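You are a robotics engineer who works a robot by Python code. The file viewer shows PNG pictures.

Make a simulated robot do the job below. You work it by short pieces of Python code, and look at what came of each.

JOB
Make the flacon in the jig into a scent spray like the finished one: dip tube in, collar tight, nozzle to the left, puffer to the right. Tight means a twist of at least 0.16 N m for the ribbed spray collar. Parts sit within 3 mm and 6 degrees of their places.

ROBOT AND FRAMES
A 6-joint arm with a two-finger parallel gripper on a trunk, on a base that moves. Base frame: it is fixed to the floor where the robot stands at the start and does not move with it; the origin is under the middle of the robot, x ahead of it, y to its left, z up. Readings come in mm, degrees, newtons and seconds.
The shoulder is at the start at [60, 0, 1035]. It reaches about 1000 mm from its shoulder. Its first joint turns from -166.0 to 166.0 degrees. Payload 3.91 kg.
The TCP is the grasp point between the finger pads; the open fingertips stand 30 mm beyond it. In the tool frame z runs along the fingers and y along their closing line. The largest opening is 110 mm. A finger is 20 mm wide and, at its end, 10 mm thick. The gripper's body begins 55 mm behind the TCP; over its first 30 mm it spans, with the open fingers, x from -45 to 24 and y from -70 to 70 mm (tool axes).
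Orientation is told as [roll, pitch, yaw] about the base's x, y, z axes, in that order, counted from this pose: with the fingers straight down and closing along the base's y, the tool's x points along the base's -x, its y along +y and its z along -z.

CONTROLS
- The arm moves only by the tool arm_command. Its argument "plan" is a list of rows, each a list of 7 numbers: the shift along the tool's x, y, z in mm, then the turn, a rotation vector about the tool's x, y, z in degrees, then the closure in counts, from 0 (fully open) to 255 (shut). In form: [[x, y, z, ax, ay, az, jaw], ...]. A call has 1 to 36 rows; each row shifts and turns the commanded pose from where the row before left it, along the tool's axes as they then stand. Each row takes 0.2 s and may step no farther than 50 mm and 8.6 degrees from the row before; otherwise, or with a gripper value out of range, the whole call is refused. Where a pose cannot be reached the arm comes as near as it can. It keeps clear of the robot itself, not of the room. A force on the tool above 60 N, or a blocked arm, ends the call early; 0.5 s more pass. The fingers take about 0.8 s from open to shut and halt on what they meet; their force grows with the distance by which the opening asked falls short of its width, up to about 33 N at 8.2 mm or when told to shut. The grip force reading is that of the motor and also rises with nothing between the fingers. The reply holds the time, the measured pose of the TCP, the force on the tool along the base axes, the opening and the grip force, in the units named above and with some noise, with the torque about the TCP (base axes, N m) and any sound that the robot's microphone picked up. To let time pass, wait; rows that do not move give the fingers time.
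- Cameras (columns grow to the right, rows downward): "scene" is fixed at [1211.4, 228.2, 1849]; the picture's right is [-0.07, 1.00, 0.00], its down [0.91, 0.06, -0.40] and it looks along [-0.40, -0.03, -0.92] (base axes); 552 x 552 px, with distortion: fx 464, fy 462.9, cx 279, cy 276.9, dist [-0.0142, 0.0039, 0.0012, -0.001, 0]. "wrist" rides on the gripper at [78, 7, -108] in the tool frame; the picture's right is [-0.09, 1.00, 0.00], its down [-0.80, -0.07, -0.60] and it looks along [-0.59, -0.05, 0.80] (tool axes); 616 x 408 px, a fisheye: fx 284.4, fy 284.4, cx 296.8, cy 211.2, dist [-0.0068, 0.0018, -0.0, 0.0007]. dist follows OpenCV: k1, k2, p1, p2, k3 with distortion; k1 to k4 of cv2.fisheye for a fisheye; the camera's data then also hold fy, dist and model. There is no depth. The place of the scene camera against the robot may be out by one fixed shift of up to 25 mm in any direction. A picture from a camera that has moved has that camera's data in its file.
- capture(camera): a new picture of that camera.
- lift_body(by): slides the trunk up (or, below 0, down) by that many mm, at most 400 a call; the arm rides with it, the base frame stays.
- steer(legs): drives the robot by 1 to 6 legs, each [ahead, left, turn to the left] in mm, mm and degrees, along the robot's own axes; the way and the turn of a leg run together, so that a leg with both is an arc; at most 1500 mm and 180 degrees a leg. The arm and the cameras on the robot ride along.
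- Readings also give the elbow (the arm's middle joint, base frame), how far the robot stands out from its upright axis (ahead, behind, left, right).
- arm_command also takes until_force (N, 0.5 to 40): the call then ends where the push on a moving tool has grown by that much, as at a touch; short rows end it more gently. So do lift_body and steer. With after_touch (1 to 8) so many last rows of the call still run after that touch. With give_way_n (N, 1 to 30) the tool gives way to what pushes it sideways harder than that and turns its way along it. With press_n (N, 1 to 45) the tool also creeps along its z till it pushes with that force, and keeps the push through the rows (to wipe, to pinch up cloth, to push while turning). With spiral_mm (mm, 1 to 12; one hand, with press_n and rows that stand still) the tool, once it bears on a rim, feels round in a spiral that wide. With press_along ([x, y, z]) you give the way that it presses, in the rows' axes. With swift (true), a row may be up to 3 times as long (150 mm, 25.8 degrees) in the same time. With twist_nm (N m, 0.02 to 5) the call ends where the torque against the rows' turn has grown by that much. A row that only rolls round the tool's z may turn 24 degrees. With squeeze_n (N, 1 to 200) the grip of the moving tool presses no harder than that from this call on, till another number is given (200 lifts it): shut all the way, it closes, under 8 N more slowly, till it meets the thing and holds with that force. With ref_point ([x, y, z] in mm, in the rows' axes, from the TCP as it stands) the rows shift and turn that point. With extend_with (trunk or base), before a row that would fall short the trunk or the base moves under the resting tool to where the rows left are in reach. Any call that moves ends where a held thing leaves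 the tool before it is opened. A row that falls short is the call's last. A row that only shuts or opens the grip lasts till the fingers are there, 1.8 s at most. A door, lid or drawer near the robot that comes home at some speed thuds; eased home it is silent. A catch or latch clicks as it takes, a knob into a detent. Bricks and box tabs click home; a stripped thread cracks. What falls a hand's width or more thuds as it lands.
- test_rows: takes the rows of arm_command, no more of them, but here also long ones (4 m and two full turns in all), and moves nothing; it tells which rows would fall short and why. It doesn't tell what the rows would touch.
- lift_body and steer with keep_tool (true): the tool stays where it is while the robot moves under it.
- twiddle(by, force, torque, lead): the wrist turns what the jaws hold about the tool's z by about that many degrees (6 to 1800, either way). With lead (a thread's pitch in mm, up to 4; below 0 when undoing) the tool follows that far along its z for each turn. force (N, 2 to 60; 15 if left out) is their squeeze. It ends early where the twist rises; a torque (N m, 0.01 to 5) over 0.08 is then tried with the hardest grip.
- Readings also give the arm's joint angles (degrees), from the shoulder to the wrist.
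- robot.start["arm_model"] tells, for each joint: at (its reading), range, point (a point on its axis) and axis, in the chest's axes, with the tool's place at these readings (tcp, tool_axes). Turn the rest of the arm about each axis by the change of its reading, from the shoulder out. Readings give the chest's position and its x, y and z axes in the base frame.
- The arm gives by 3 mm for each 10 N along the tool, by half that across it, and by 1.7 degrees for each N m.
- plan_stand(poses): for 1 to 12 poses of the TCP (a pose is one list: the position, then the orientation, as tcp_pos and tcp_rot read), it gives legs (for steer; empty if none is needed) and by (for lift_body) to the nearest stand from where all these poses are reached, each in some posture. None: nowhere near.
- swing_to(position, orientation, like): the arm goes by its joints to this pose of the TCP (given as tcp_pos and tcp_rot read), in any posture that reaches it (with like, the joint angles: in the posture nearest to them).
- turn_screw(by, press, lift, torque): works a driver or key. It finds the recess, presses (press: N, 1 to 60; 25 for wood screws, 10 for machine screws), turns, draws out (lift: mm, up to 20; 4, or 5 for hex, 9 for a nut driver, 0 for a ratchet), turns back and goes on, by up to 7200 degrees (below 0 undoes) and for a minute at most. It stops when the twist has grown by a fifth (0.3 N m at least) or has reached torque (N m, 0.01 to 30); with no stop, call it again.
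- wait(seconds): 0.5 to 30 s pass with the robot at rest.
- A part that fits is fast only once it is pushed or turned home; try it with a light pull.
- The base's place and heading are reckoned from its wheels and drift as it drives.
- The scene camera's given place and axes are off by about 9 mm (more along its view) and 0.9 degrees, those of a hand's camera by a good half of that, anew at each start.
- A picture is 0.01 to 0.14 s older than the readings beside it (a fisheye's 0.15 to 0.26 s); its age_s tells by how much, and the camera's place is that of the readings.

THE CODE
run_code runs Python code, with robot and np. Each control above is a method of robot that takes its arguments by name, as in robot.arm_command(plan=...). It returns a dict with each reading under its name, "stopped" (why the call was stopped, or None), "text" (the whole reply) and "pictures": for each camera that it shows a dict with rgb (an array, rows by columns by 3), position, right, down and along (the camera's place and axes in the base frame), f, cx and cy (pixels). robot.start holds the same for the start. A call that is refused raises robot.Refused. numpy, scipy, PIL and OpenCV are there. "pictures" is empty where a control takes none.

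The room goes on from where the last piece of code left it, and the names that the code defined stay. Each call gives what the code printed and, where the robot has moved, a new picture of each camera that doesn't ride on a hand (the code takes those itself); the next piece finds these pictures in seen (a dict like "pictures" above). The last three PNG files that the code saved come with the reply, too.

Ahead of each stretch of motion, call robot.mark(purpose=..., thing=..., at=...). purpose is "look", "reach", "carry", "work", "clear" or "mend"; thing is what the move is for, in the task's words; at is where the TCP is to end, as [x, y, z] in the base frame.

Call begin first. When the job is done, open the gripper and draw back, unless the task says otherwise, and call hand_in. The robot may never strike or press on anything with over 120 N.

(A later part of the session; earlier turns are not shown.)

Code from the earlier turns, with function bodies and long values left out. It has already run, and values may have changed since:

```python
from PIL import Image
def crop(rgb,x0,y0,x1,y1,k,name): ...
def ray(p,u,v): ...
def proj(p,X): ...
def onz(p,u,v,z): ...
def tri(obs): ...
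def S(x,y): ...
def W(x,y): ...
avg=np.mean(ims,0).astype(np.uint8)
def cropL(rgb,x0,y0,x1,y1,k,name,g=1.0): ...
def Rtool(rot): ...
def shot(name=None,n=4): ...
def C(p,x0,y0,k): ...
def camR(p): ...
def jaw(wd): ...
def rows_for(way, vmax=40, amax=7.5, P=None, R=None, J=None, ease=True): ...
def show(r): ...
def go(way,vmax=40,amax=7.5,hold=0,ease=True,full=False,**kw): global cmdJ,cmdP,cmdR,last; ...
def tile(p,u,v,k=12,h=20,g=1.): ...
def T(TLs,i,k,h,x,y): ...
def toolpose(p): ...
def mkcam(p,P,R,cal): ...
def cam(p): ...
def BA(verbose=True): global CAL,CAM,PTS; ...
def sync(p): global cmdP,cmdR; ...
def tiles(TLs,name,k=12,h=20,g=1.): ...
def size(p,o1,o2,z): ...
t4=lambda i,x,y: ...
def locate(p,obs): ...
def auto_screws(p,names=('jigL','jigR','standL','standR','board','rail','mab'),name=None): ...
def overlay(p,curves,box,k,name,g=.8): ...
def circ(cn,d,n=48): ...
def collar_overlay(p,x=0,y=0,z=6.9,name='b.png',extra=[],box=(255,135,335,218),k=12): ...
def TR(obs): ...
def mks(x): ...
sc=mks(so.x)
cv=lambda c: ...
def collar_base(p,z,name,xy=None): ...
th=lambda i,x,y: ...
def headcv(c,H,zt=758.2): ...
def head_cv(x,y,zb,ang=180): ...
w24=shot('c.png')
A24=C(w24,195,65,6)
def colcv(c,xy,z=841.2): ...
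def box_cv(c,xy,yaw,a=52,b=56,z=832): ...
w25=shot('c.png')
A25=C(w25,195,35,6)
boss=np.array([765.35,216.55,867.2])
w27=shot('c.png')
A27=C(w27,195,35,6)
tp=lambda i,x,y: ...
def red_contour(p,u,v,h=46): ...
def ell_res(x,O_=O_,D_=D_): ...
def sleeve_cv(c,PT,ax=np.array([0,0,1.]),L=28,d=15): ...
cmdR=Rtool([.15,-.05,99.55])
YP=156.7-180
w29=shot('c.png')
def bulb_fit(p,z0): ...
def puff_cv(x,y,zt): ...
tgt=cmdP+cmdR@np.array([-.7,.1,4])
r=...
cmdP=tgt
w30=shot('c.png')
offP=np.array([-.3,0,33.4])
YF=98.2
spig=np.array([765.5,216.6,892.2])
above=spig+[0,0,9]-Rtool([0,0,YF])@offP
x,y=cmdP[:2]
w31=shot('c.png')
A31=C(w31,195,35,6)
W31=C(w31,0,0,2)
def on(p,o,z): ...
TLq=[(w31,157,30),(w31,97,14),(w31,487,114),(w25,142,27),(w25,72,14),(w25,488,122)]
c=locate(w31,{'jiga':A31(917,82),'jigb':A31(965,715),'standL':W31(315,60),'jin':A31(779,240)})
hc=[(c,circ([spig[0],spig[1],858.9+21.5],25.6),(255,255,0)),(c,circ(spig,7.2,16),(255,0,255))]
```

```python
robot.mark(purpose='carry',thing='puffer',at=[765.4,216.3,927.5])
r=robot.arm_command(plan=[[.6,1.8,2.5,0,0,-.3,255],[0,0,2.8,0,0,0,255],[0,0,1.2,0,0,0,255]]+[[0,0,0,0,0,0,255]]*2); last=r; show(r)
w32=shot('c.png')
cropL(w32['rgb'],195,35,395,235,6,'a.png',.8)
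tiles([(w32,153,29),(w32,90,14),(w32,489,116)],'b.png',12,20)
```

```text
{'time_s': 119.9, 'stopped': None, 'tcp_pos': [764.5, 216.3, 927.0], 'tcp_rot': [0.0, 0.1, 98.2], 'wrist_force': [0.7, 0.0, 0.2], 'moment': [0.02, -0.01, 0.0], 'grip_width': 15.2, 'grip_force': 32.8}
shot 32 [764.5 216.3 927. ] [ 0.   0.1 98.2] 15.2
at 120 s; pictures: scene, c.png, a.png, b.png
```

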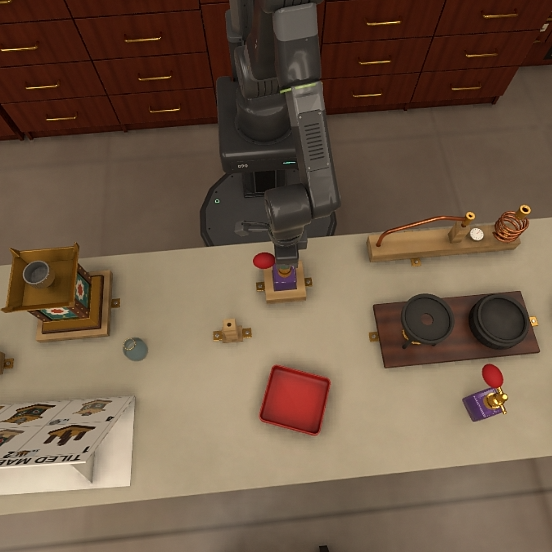

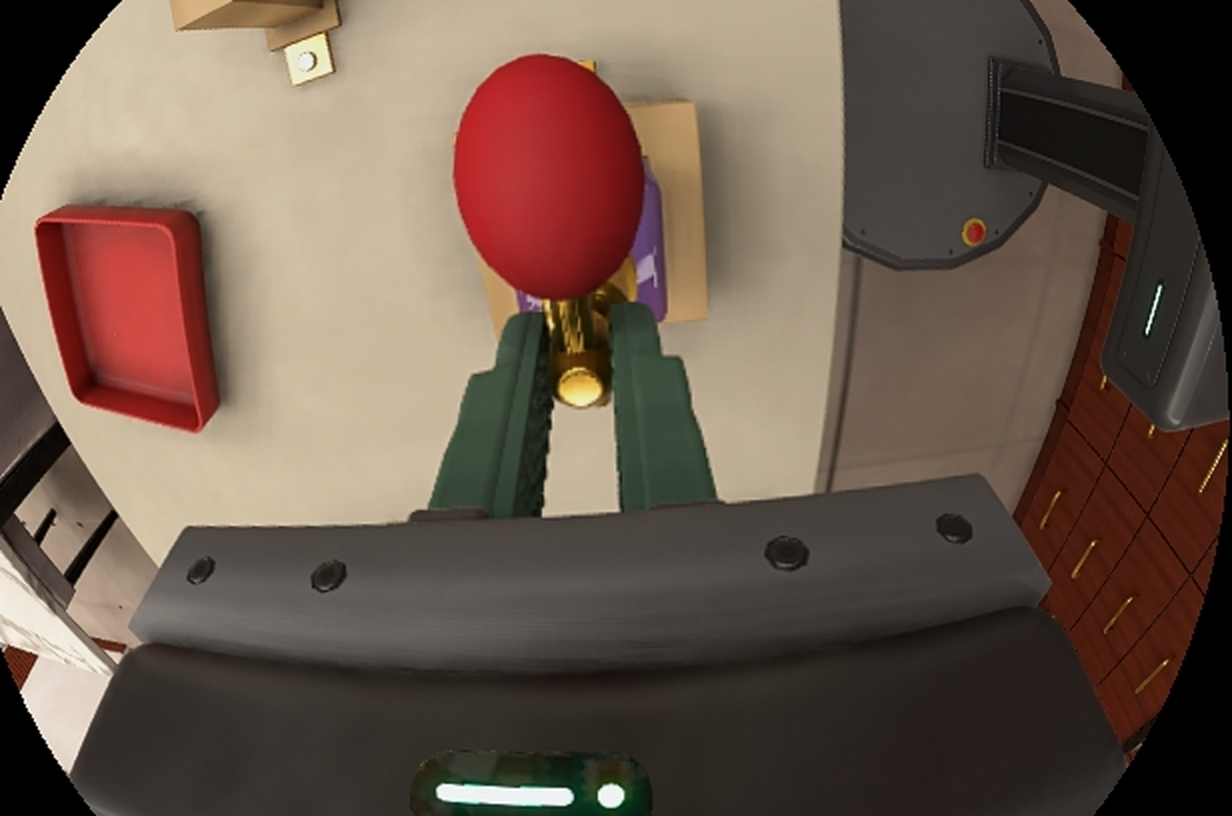

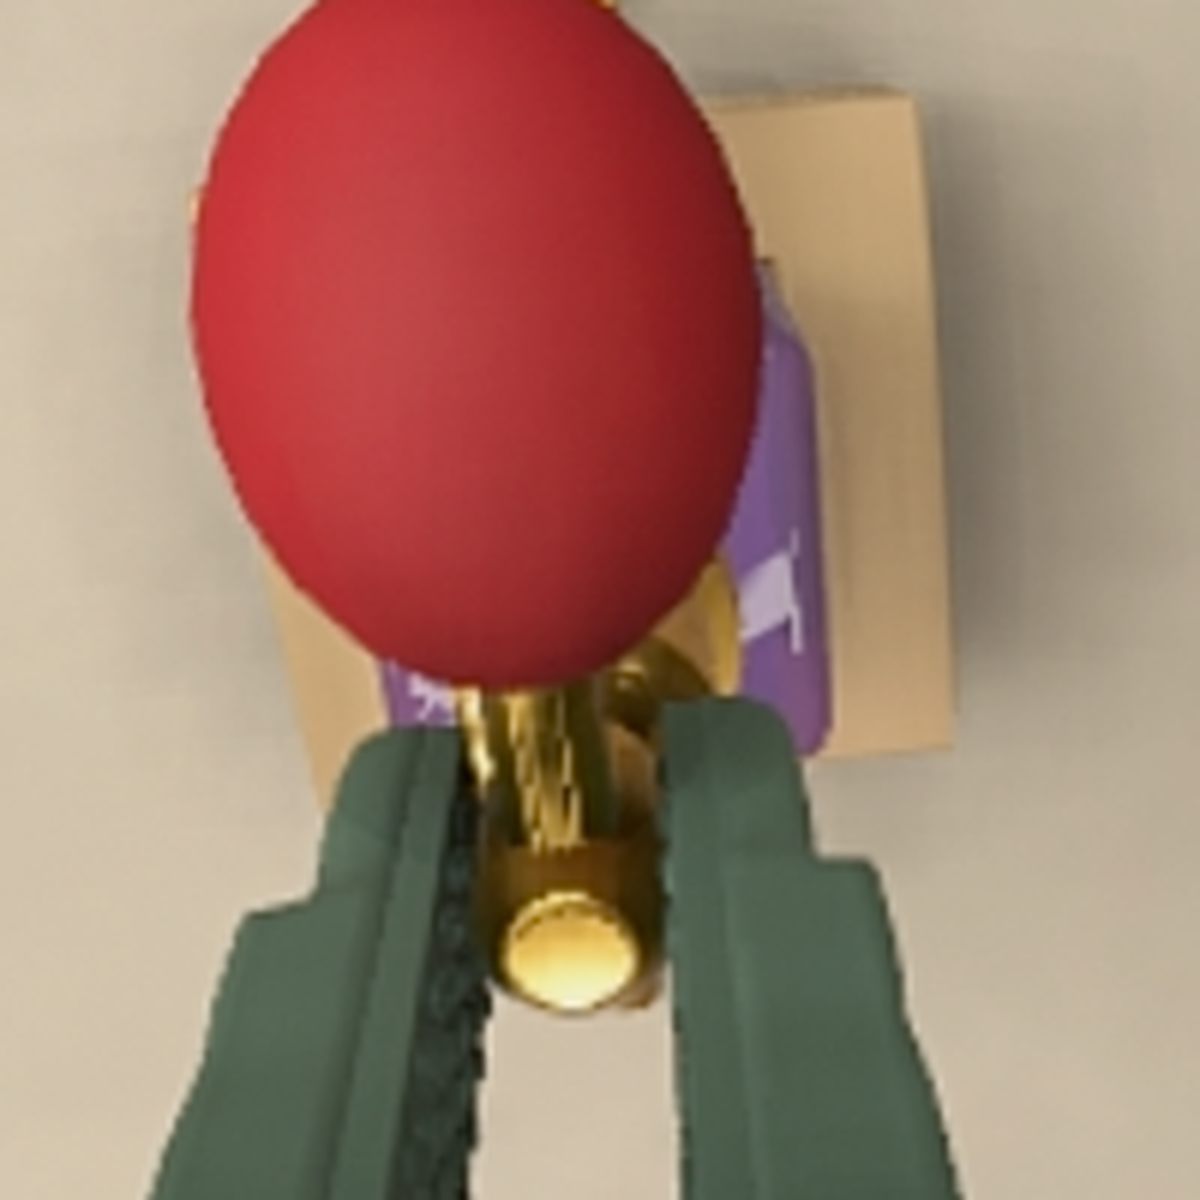

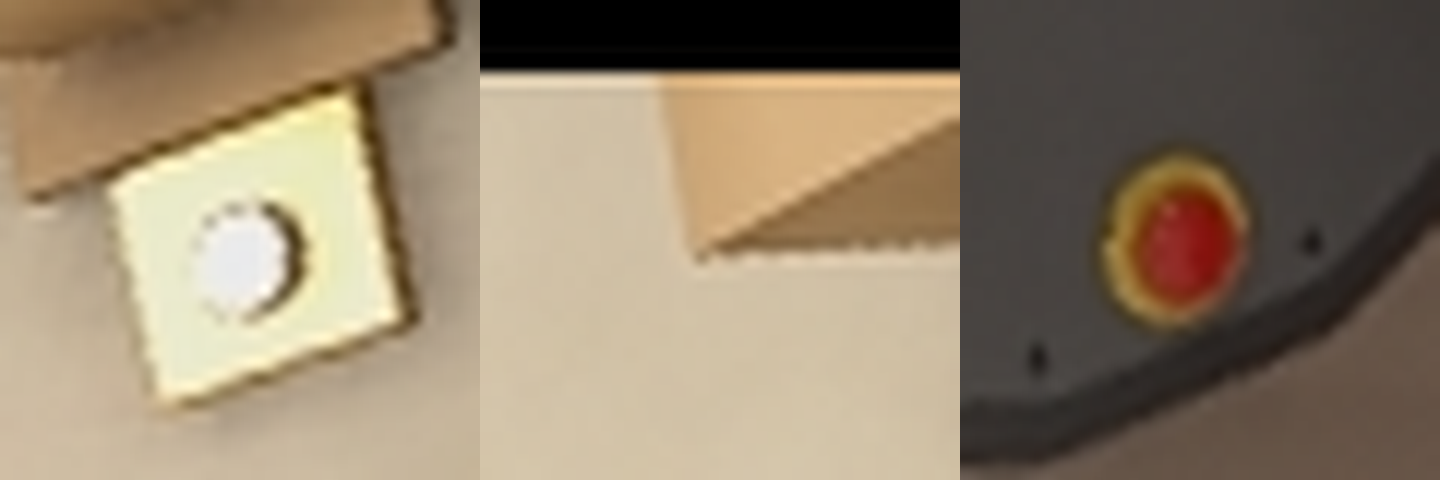

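```python
A32=C(w32,195,35,6);T32=[(w32,153,29),(w32,90,14),(w32,489,116)]
PTS['st3b']=on(w25,T(TLq,4,12,20,672,694),840); print(PTS['st3b'],PTS['st3'])
c=locate(w32,{'jiga':A32(914,97),'jigb':A32(957,747),'standL':T(T32,0,12,20,243,261),'jin':A32(773,258),'st3b':T(T32,1,12,20,696,262)})
print('spig in tool',c['R'].T@(spig-c['P']))
hc=[(c,circ([spig[0],spig[1],858.9+21.5],25.6),(255,255,0)),(c,circ(spig,7.2,16),(255,0,255))]
overlay(w32,colcv(c,boss)+hc+puff_cv(-.2,0,7.6)[:3]+box_cv(c,boss,9.8,55,56),(250,105,345,210),10,'b.png')
```

```text
[918.48215047 115.68241741 840.        ] [918.32893176 115.4351331  840.0071488 ]
d [ 0.58 -0.42 -0.31 -0.04 -0.03 -0.04] res [-0.2  0.4 -0.2 -0.1  0.2 -0.1  0.3 -0.3 -0.2  0. ]
P [765.75 216.09 927.11] [1.000e-02 1.100e-01 9.815e+01]
spig in tool [-0.60918252  0.16863036 34.91214883]
at 120 s; pictures: b.png
```

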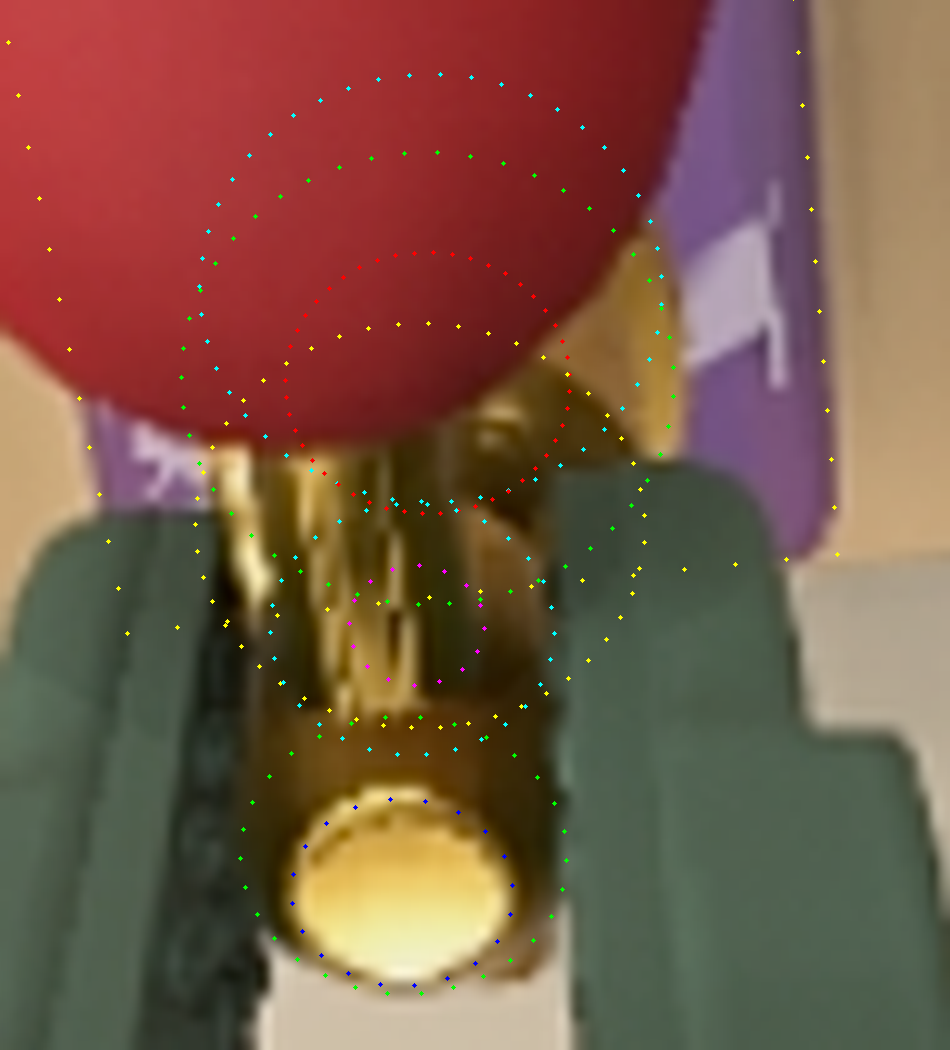

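```python
robot.mark(purpose='carry',thing='puffer',at=[765.4,216.4,918.6])
r=robot.arm_command(plan=[[-.5,.4,.8,0,0,0,255]]+[[0,0,1.2,0,0,0,255]]*9,until_force=4); last=r; print(r['text'])
w33=shot('c.png')
cropL(w33['rgb'],195,35,395,235,6,'a.png',.8)
```

```text
time_s: 122.5
tcp_pos: [764.0, 217.2, 918.8]
tcp_rot: [0.1, 0.1, 98.2]
wrist_force: [-0.3, -0.6, -1.2]
moment: [0.02, 0.08, 0.0]
grip_width: 15.2
grip_force: 33.3
joint angles: [-9.8, 37.4, 0.0, 95.7, -0.1, 46.9, -78.7]
elbow: [527.9, 204.8, 1407.6]
joints allow a turn about the tool's z of: [250.0, -90.0]
trunk travel left (down, up): [-450.0, 90.0]
robot x, y, heading: [254.9, 117.5, 9.7]
stands out: [572.0, 280.0, 280.0, 280.0]
chest position: [259.3, 118.3, 1035.0]
chest axes: [[0.9859, 0.1676, -0.0012], [-0.1676, 0.9859, -0.0001], [0.0011, 0.0003, 1.0]]
heard: snap
stopped in row 10: the force on the tool changed by as much as was asked; the commanded pose now lies on the row's line, as far along as the tool got
shot 33 [764.  217.2 918.8] [ 0.1  0.1 98.2] 15.2
at 122 s; pictures: scene, c.png, a.png
```

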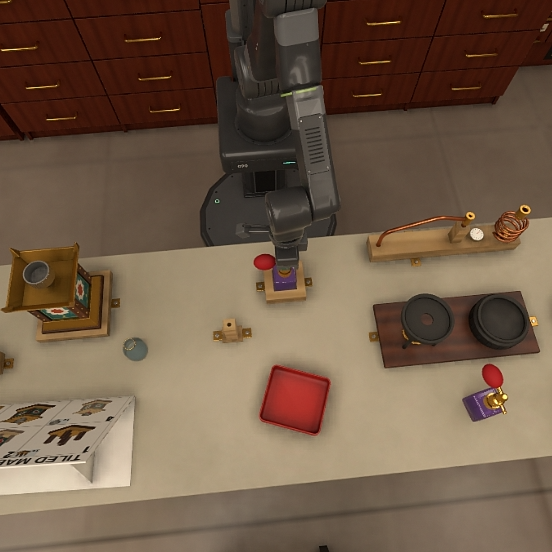

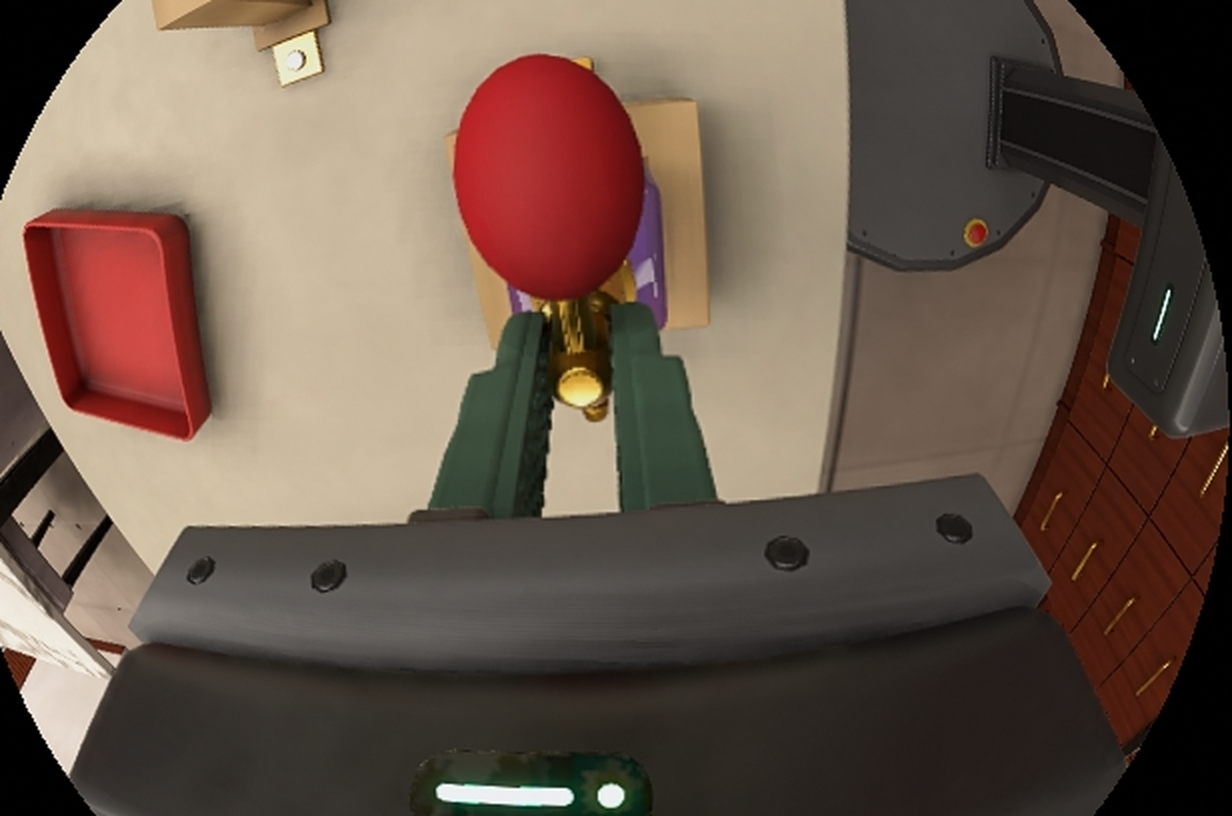

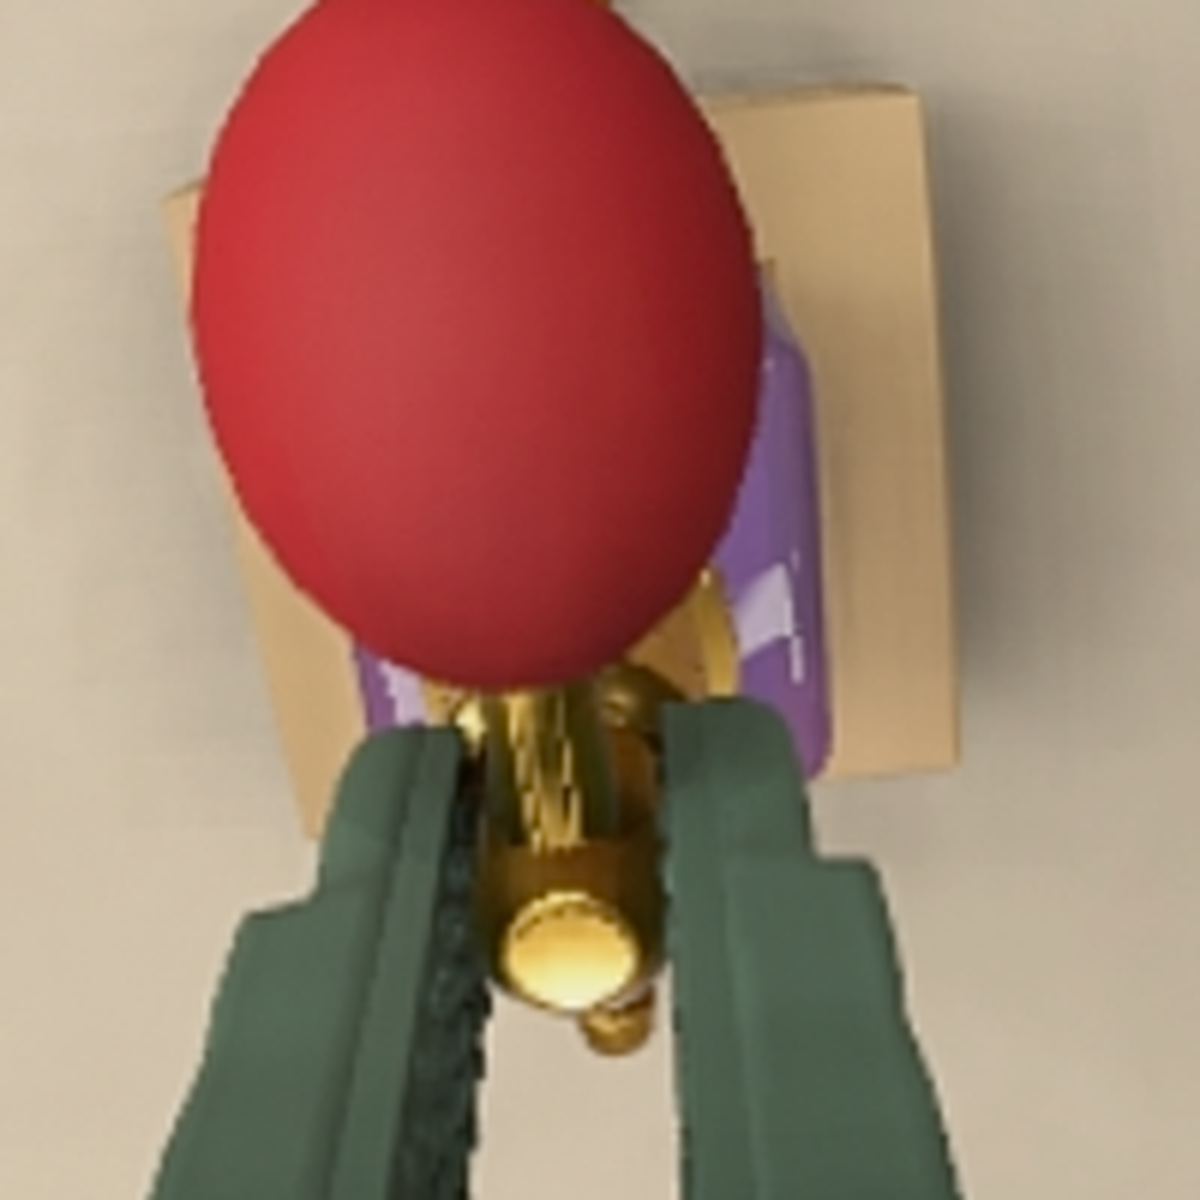

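```python
robot.mark(purpose='work',thing='puffer',at=[765.4,216.4,918.6])
r=robot.arm_command(plan=[[0,0,1.2,0,0,0,255]]*6,until_force=12); last=r; print(r['text'])
r=robot.arm_command(plan=[[0,0,-.7,0,0,0,255]]*2+[[0,0,0,0,0,0,255]]*4); last=r; print(r['text'])
```

```text
time_s: 124.2
tcp_pos: [764.1, 216.8, 918.8]
tcp_rot: [0.1, -0.1, 98.1]
wrist_force: [-0.9, 1.1, 2.6]
moment: [0.07, 0.05, -0.01]
grip_width: 15.2
grip_force: 33.2
joint angles: [-9.6, 37.4, 0.0, 95.7, 0.1, 46.8, -79.0]
elbow: [526.7, 202.6, 1404.9]
joints allow a turn about the tool's z of: [250.0, -90.0]
trunk travel left (down, up): [-450.0, 90.0]
robot x, y, heading: [254.9, 117.5, 9.7]
stands out: [572.0, 280.0, 280.0, 280.0]
chest position: [259.1, 118.5, 1035.0]
chest axes: [[0.9859, 0.1676, -0.001], [-0.1676, 0.9859, -0.0004], [0.0009, 0.0005, 1.0]]
stopped in row 6: the force on the tool changed by as much as was asked; the commanded pose now lies on the row's line, as far along as the tool got
time_s: 125.4
tcp_pos: [764.0, 217.1, 918.8]
tcp_rot: [0.1, 0.1, 98.1]
wrist_force: [-0.2, -0.4, 0.0]
mean force: [0.21, -0.43, -0.89]
moment: [0.02, 0.04, 0.0]
grip_width: 15.2
grip_force: 33.1
joint angles: [-9.7, 37.4, 0.0, 95.8, -0.1, 46.8, -78.7]
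elbow: [526.7, 202.6, 1404.9]
joints allow a turn about the tool's z of: [250.0, -90.0]
trunk travel left (down, up): [-450.0, 90.0]
robot x, y, heading: [254.9, 117.5, 9.7]
stands out: [572.0, 280.0, 280.0, 280.0]
chest position: [259.3, 118.4, 1035.1]
chest axes: [[0.9859, 0.1676, -0.0012], [-0.1676, 0.9859, -0.0002], [0.0011, 0.0004, 1.0]]
at 125 s; pictures: scene
```

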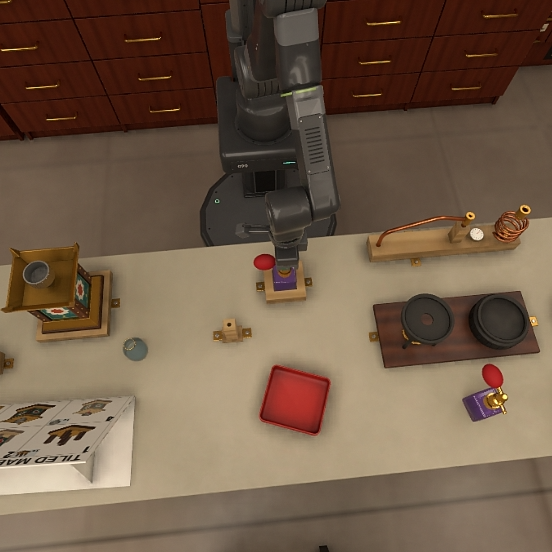

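```python
r=robot.arm_command(plan=[[0,0,-.7,0,0,0,255]]+[[0,0,0,0,0,0,255]]*4); last=r; print(r['text'])
w34=shot('c.png')
print(bulb_fit(w34,12))
```

```text
time_s: 126.5
tcp_pos: [763.8, 216.7, 918.0]
tcp_rot: [0.1, 0.1, 98.1]
wrist_force: [-0.6, -0.2, -4.1]
mean force: [-0.21, 0.36, -3.73]
moment: [0.02, 0.0, 0.01]
grip_width: 15.2
grip_force: 32.7
joint angles: [-9.7, 37.3, 0.0, 95.8, -0.1, 46.8, -78.7]
elbow: [525.0, 200.0, 1407.8]
joints allow a turn about the tool's z of: [250.0, -90.0]
trunk travel left (down, up): [-450.0, 90.0]
robot x, y, heading: [254.9, 117.5, 9.7]
stands out: [572.0, 280.0, 280.0, 280.0]
chest position: [259.4, 118.5, 1035.1]
chest axes: [[0.9859, 0.1676, -0.0013], [-0.1676, 0.9859, -0.0002], [0.0013, 0.0004, 1.0]]
shot 34 [763.8 216.7 918. ] [ 0.1  0.1 98.1] 15.2
(array([46.46770564, -1.29988473, 12.43028334, -1.82024159]), np.float64(0.2226246780221148))
at 127 s; pictures: scene, c.png
```

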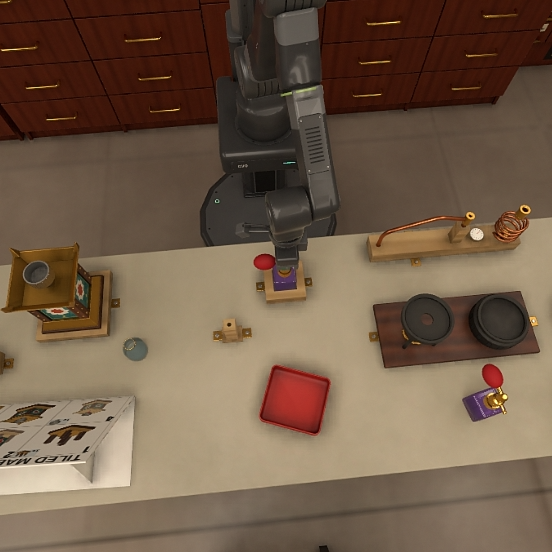

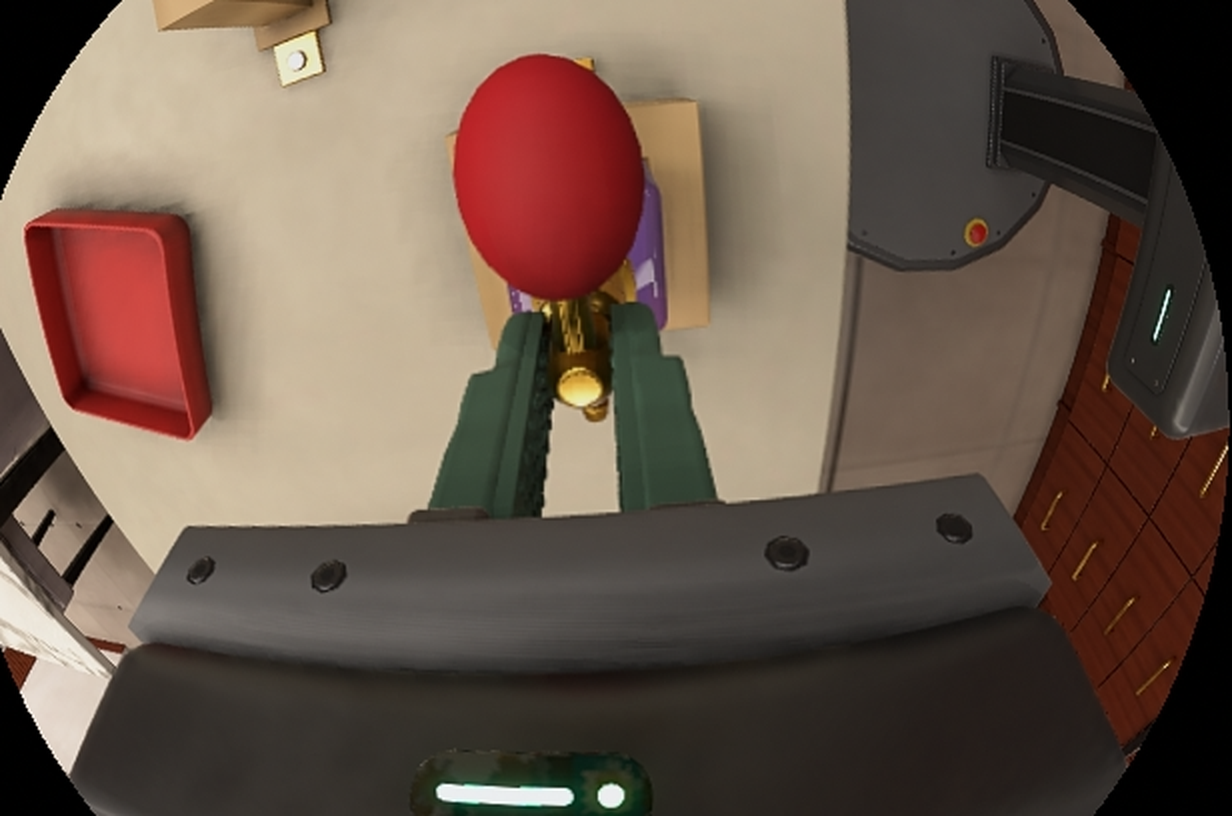

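```python
robot.mark(purpose='clear',thing='puffer',at=[715,225,1020])
r=robot.arm_command(plan=[[0,0,1.1,0,0,0,255],[0,0,0,0,0,0,int(jaw(32))]]); last=r; show(r)
cmdP=np.array([765.3,216.5,918.7]); cmdR=Rtool([0.05,.1,98.1]); cmdJ=int(jaw(32))
go([([765.3,216.5,960],None,jaw(65)),([745,220,1000],None,0),([715,225,1020],None,0)],vmax=24,hold=4,full=True)
w35=shot('c.png')
cropL(w35['rgb'],170,30,370,200,7,'a.png',.8)
ims=[robot.capture(camera='scene')['pictures']['scene']['rgb'].astype(float) for _ in range(6)]
avg2=np.mean(ims,0).astype(np.uint8)
cropL(avg2,245,240,320,310,14,'b.png',.8)
```

```text
{'time_s': 127.2, 'stopped': None, 'tcp_pos': [765.9, 217.2, 919.7], 'tcp_rot': [0.2, 0.1, 98.1], 'wrist_force': [-0.6, 0.4, 0.1], 'moment': [0.01, -0.01, -0.01], 'grip_width': 32.0, 'grip_force': 0.1}
time_s: 129.7
tcp_pos: [714.9, 224.4, 1021.4]
tcp_rot: [0.2, 0.1, 98.1]
wrist_force: [0.6, 1.1, -0.6]
mean force: [0.09, 0.01, -0.16]
moment: [-0.01, -0.01, -0.02]
grip_width: 109.4
grip_force: 0.0
joint angles: [-13.2, 22.3, 0.0, 98.1, -0.1, 59.6, -75.3]
elbow: [423.7, 175.8, 1453.7]
joints allow a turn about the tool's z of: [240.0, -90.0]
trunk travel left (down, up): [-450.0, 90.0]
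robot x, y, heading: [254.9, 117.5, 9.7]
stands out: [537.0, 280.0, 280.0, 280.0]
chest position: [258.8, 118.3, 1035.1]
chest axes: [[0.9859, 0.1676, -0.0007], [-0.1676, 0.9859, -0.0002], [0.0007, 0.0003, 1.0]]
shot 35 [ 714.9  224.4 1021.4] [ 0.2  0.1 98.1] 109.4
at 130 s; pictures: scene, c.png, a.png, b.png
```

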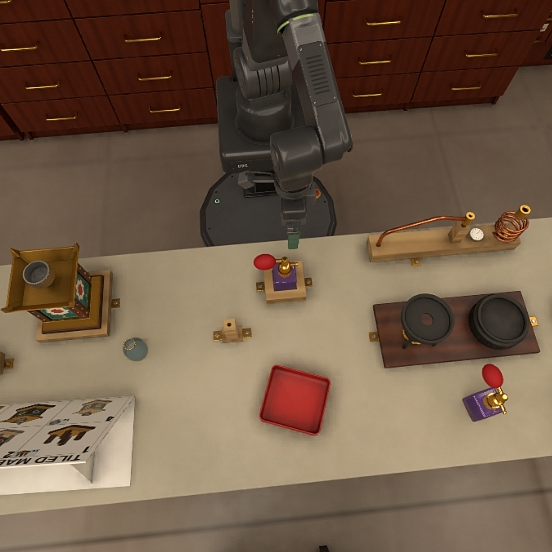

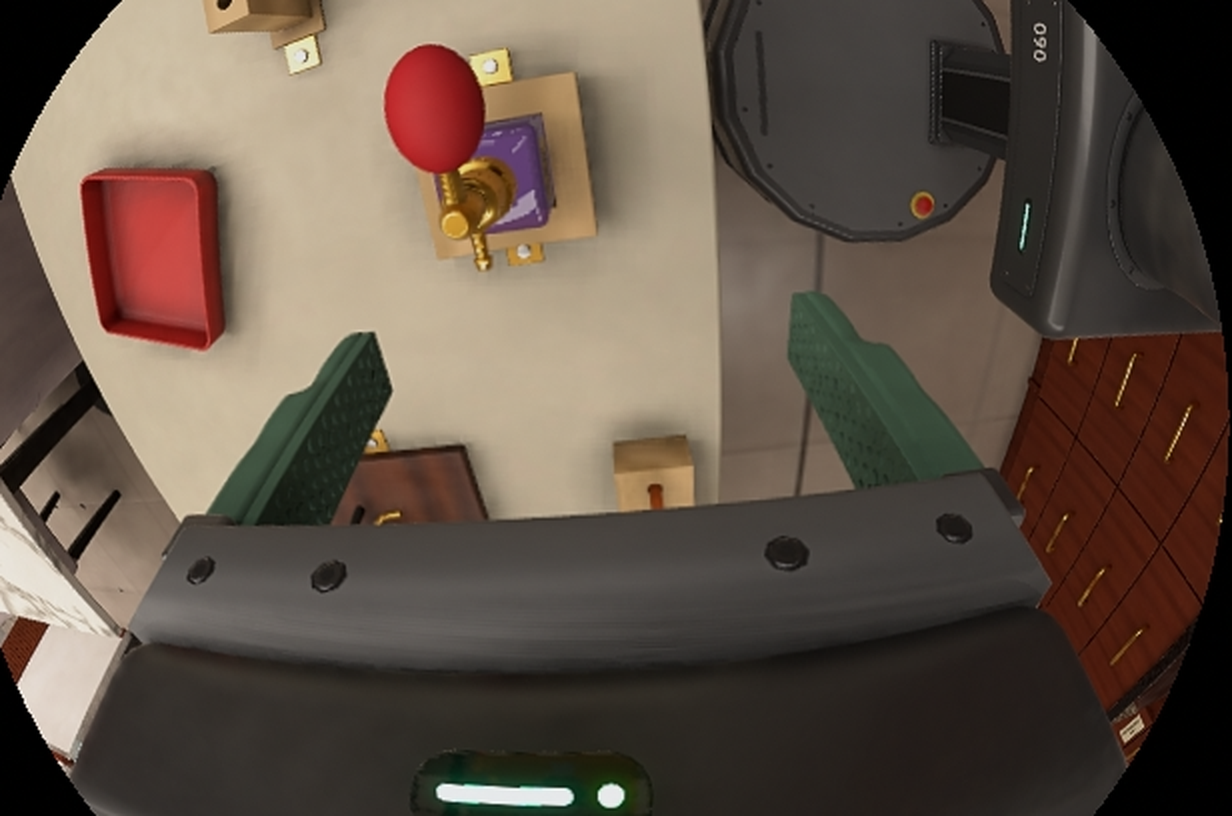

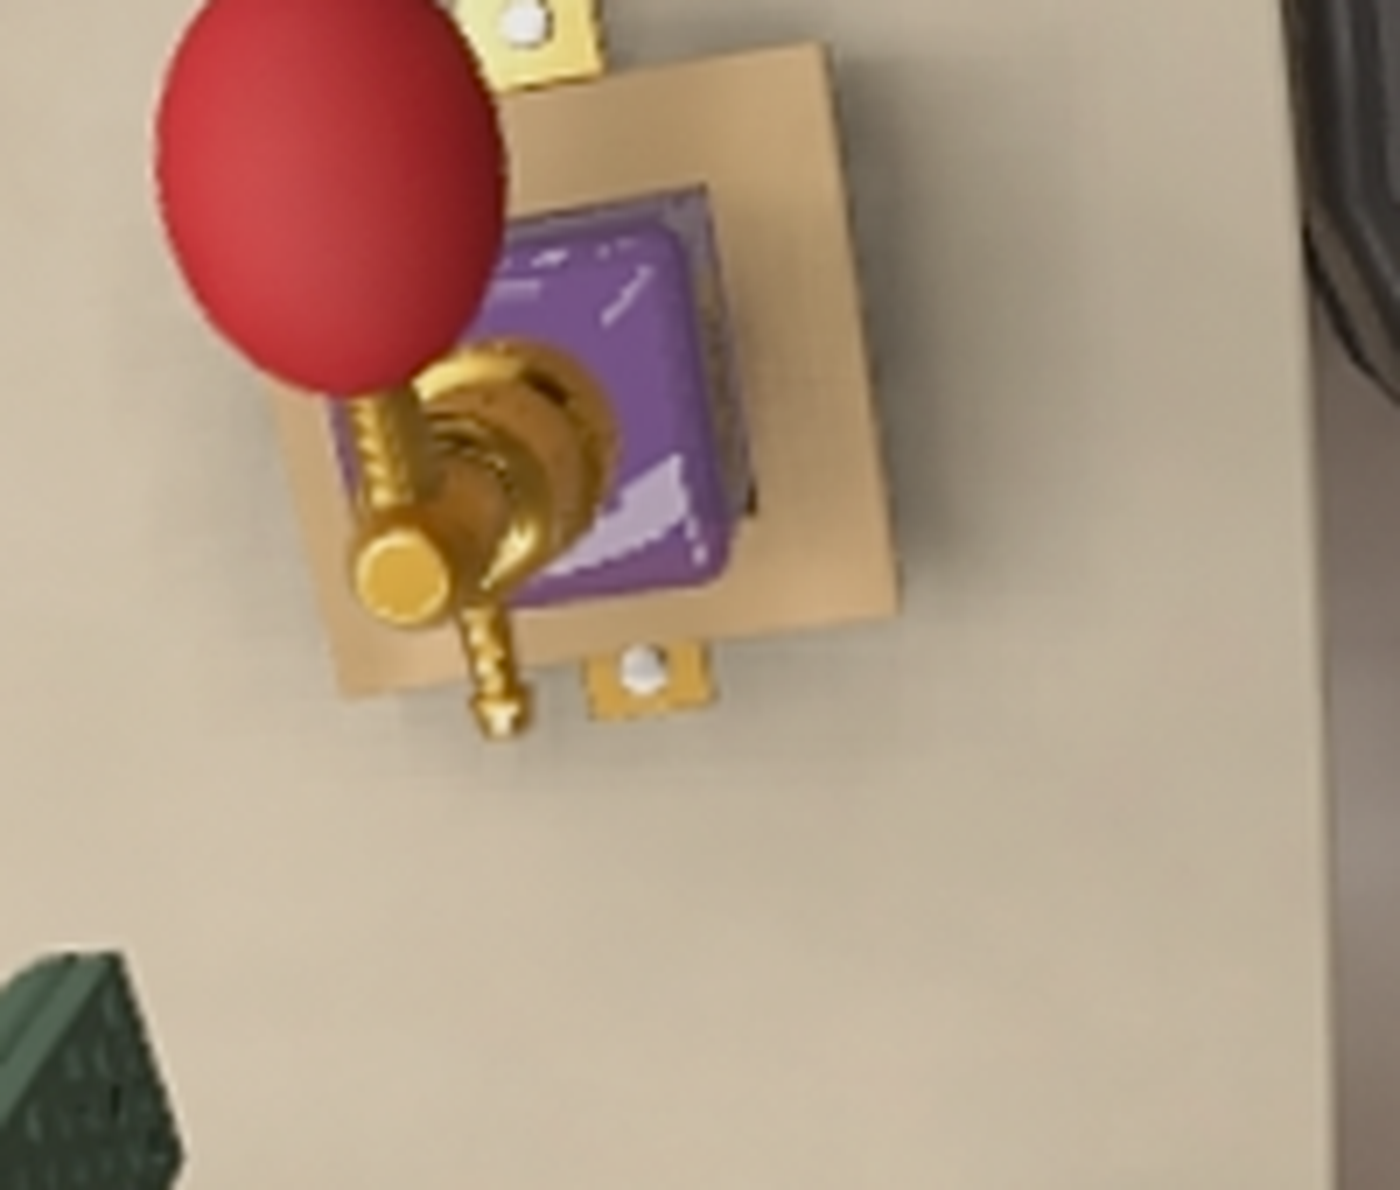

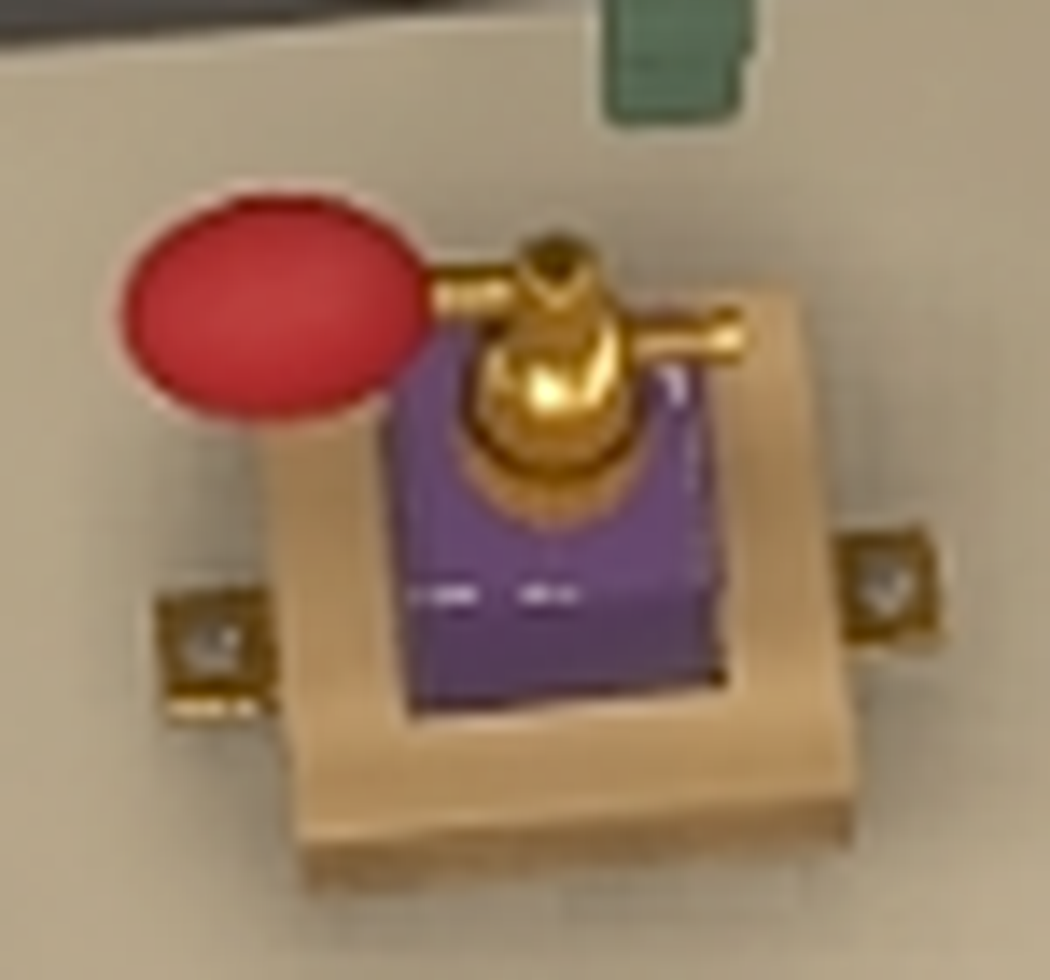

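```python
A35=C(w35,170,30,7);W35=C(w35,0,0,2);S2=C(sc,245,240,14)
c=locate(w35,{'jigR':A35(524,20),'jigL':A35(644,669),'jiga':A35(824,42),'jigb':A35(899,612),'jigc':A35(342,699),'standL':W35(301,56)})
top2=TR([A35(402,577),S2(558,262)]); ball2=TR([A35(502,711),S2(722,337)]); bulb2=TR([A35(332,160),S2(279,309)])
print(top2,ball2,bulb2)
ax=np.array([765.4,216.6])
for n,q in (('nozzle',ball2[0]),('puffer',bulb2[0])): print(n,np.degrees(np.arctan2(*(q[:2]-top2[0][:2])[::-1]))%360)
for n,o,z in (('top',A35(402,577),911),('nozzle',A35(502,711),877.4),('bulb',A35(332,160),905)):
    q=on(w35,o,z); print(n,q.round(1),np.degrees(np.arctan2(*(q[:2]-ax)[::-1]))%360)
e1,e2=on(w35,A35(683,260),833),on(w35,A35(730,550),833); print('flacon front edge',np.degrees(np.arctan2(*(e2-e1)[1::-1])))
print('bulb centre above collar top: mine',bulb2[0][2]-858.2,' finished ~',897.6-851)
d=np.abs(avg2.astype(float)/avg2.mean()*128-avg.astype(float)/avg.mean()*128).max(2)
Image.fromarray(np.clip(d*4,0,255).astype(np.uint8)).resize((1104,1104)).save('a.png')
```

```text
d [-0.31  0.06 -0.13 -0.02  0.04  0.02] res [ 0.1  0.1 -0.1 -0.  -0.8  0.1  0.3  0.2  0.6 -0.  -0.1 -0.4]
P [ 714.63  224.78 1021.27] [ 0.17  0.1  98.17]
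(array([764.8, 216.6, 912. ]), [0.0, 0.0]) (array([760.5, 244.3, 878.7]), [0.3, 0.3]) (array([773. , 171. , 903.8]), [0.7, 0.7])
nozzle 98.82386194304038
puffer 280.1942369932142
top [765.1 216.9 911. ] 137.1796598196443
nozzle [760.6 245.1 877.4] 99.63456842015825
bulb [772.8 170.2 905. ] 279.04817541027523
flacon front edge 99.75919515019777
bulb centre above collar top: mine 45.59999999999991  finished ~ 46.60000000000002
at 130 s; pictures: a.png
```

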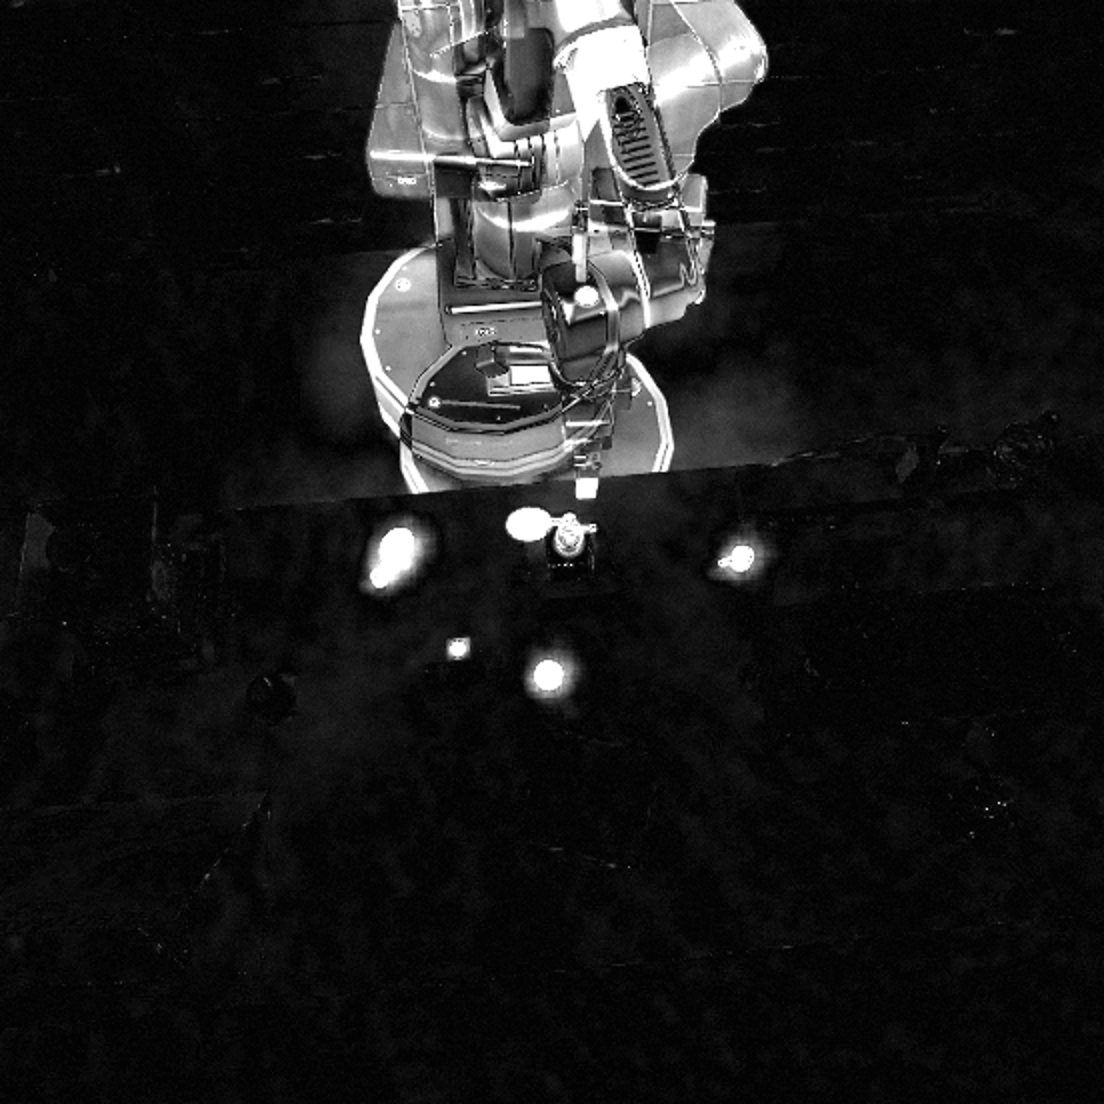

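Request:
hand_in()

```text
Handed in.
```

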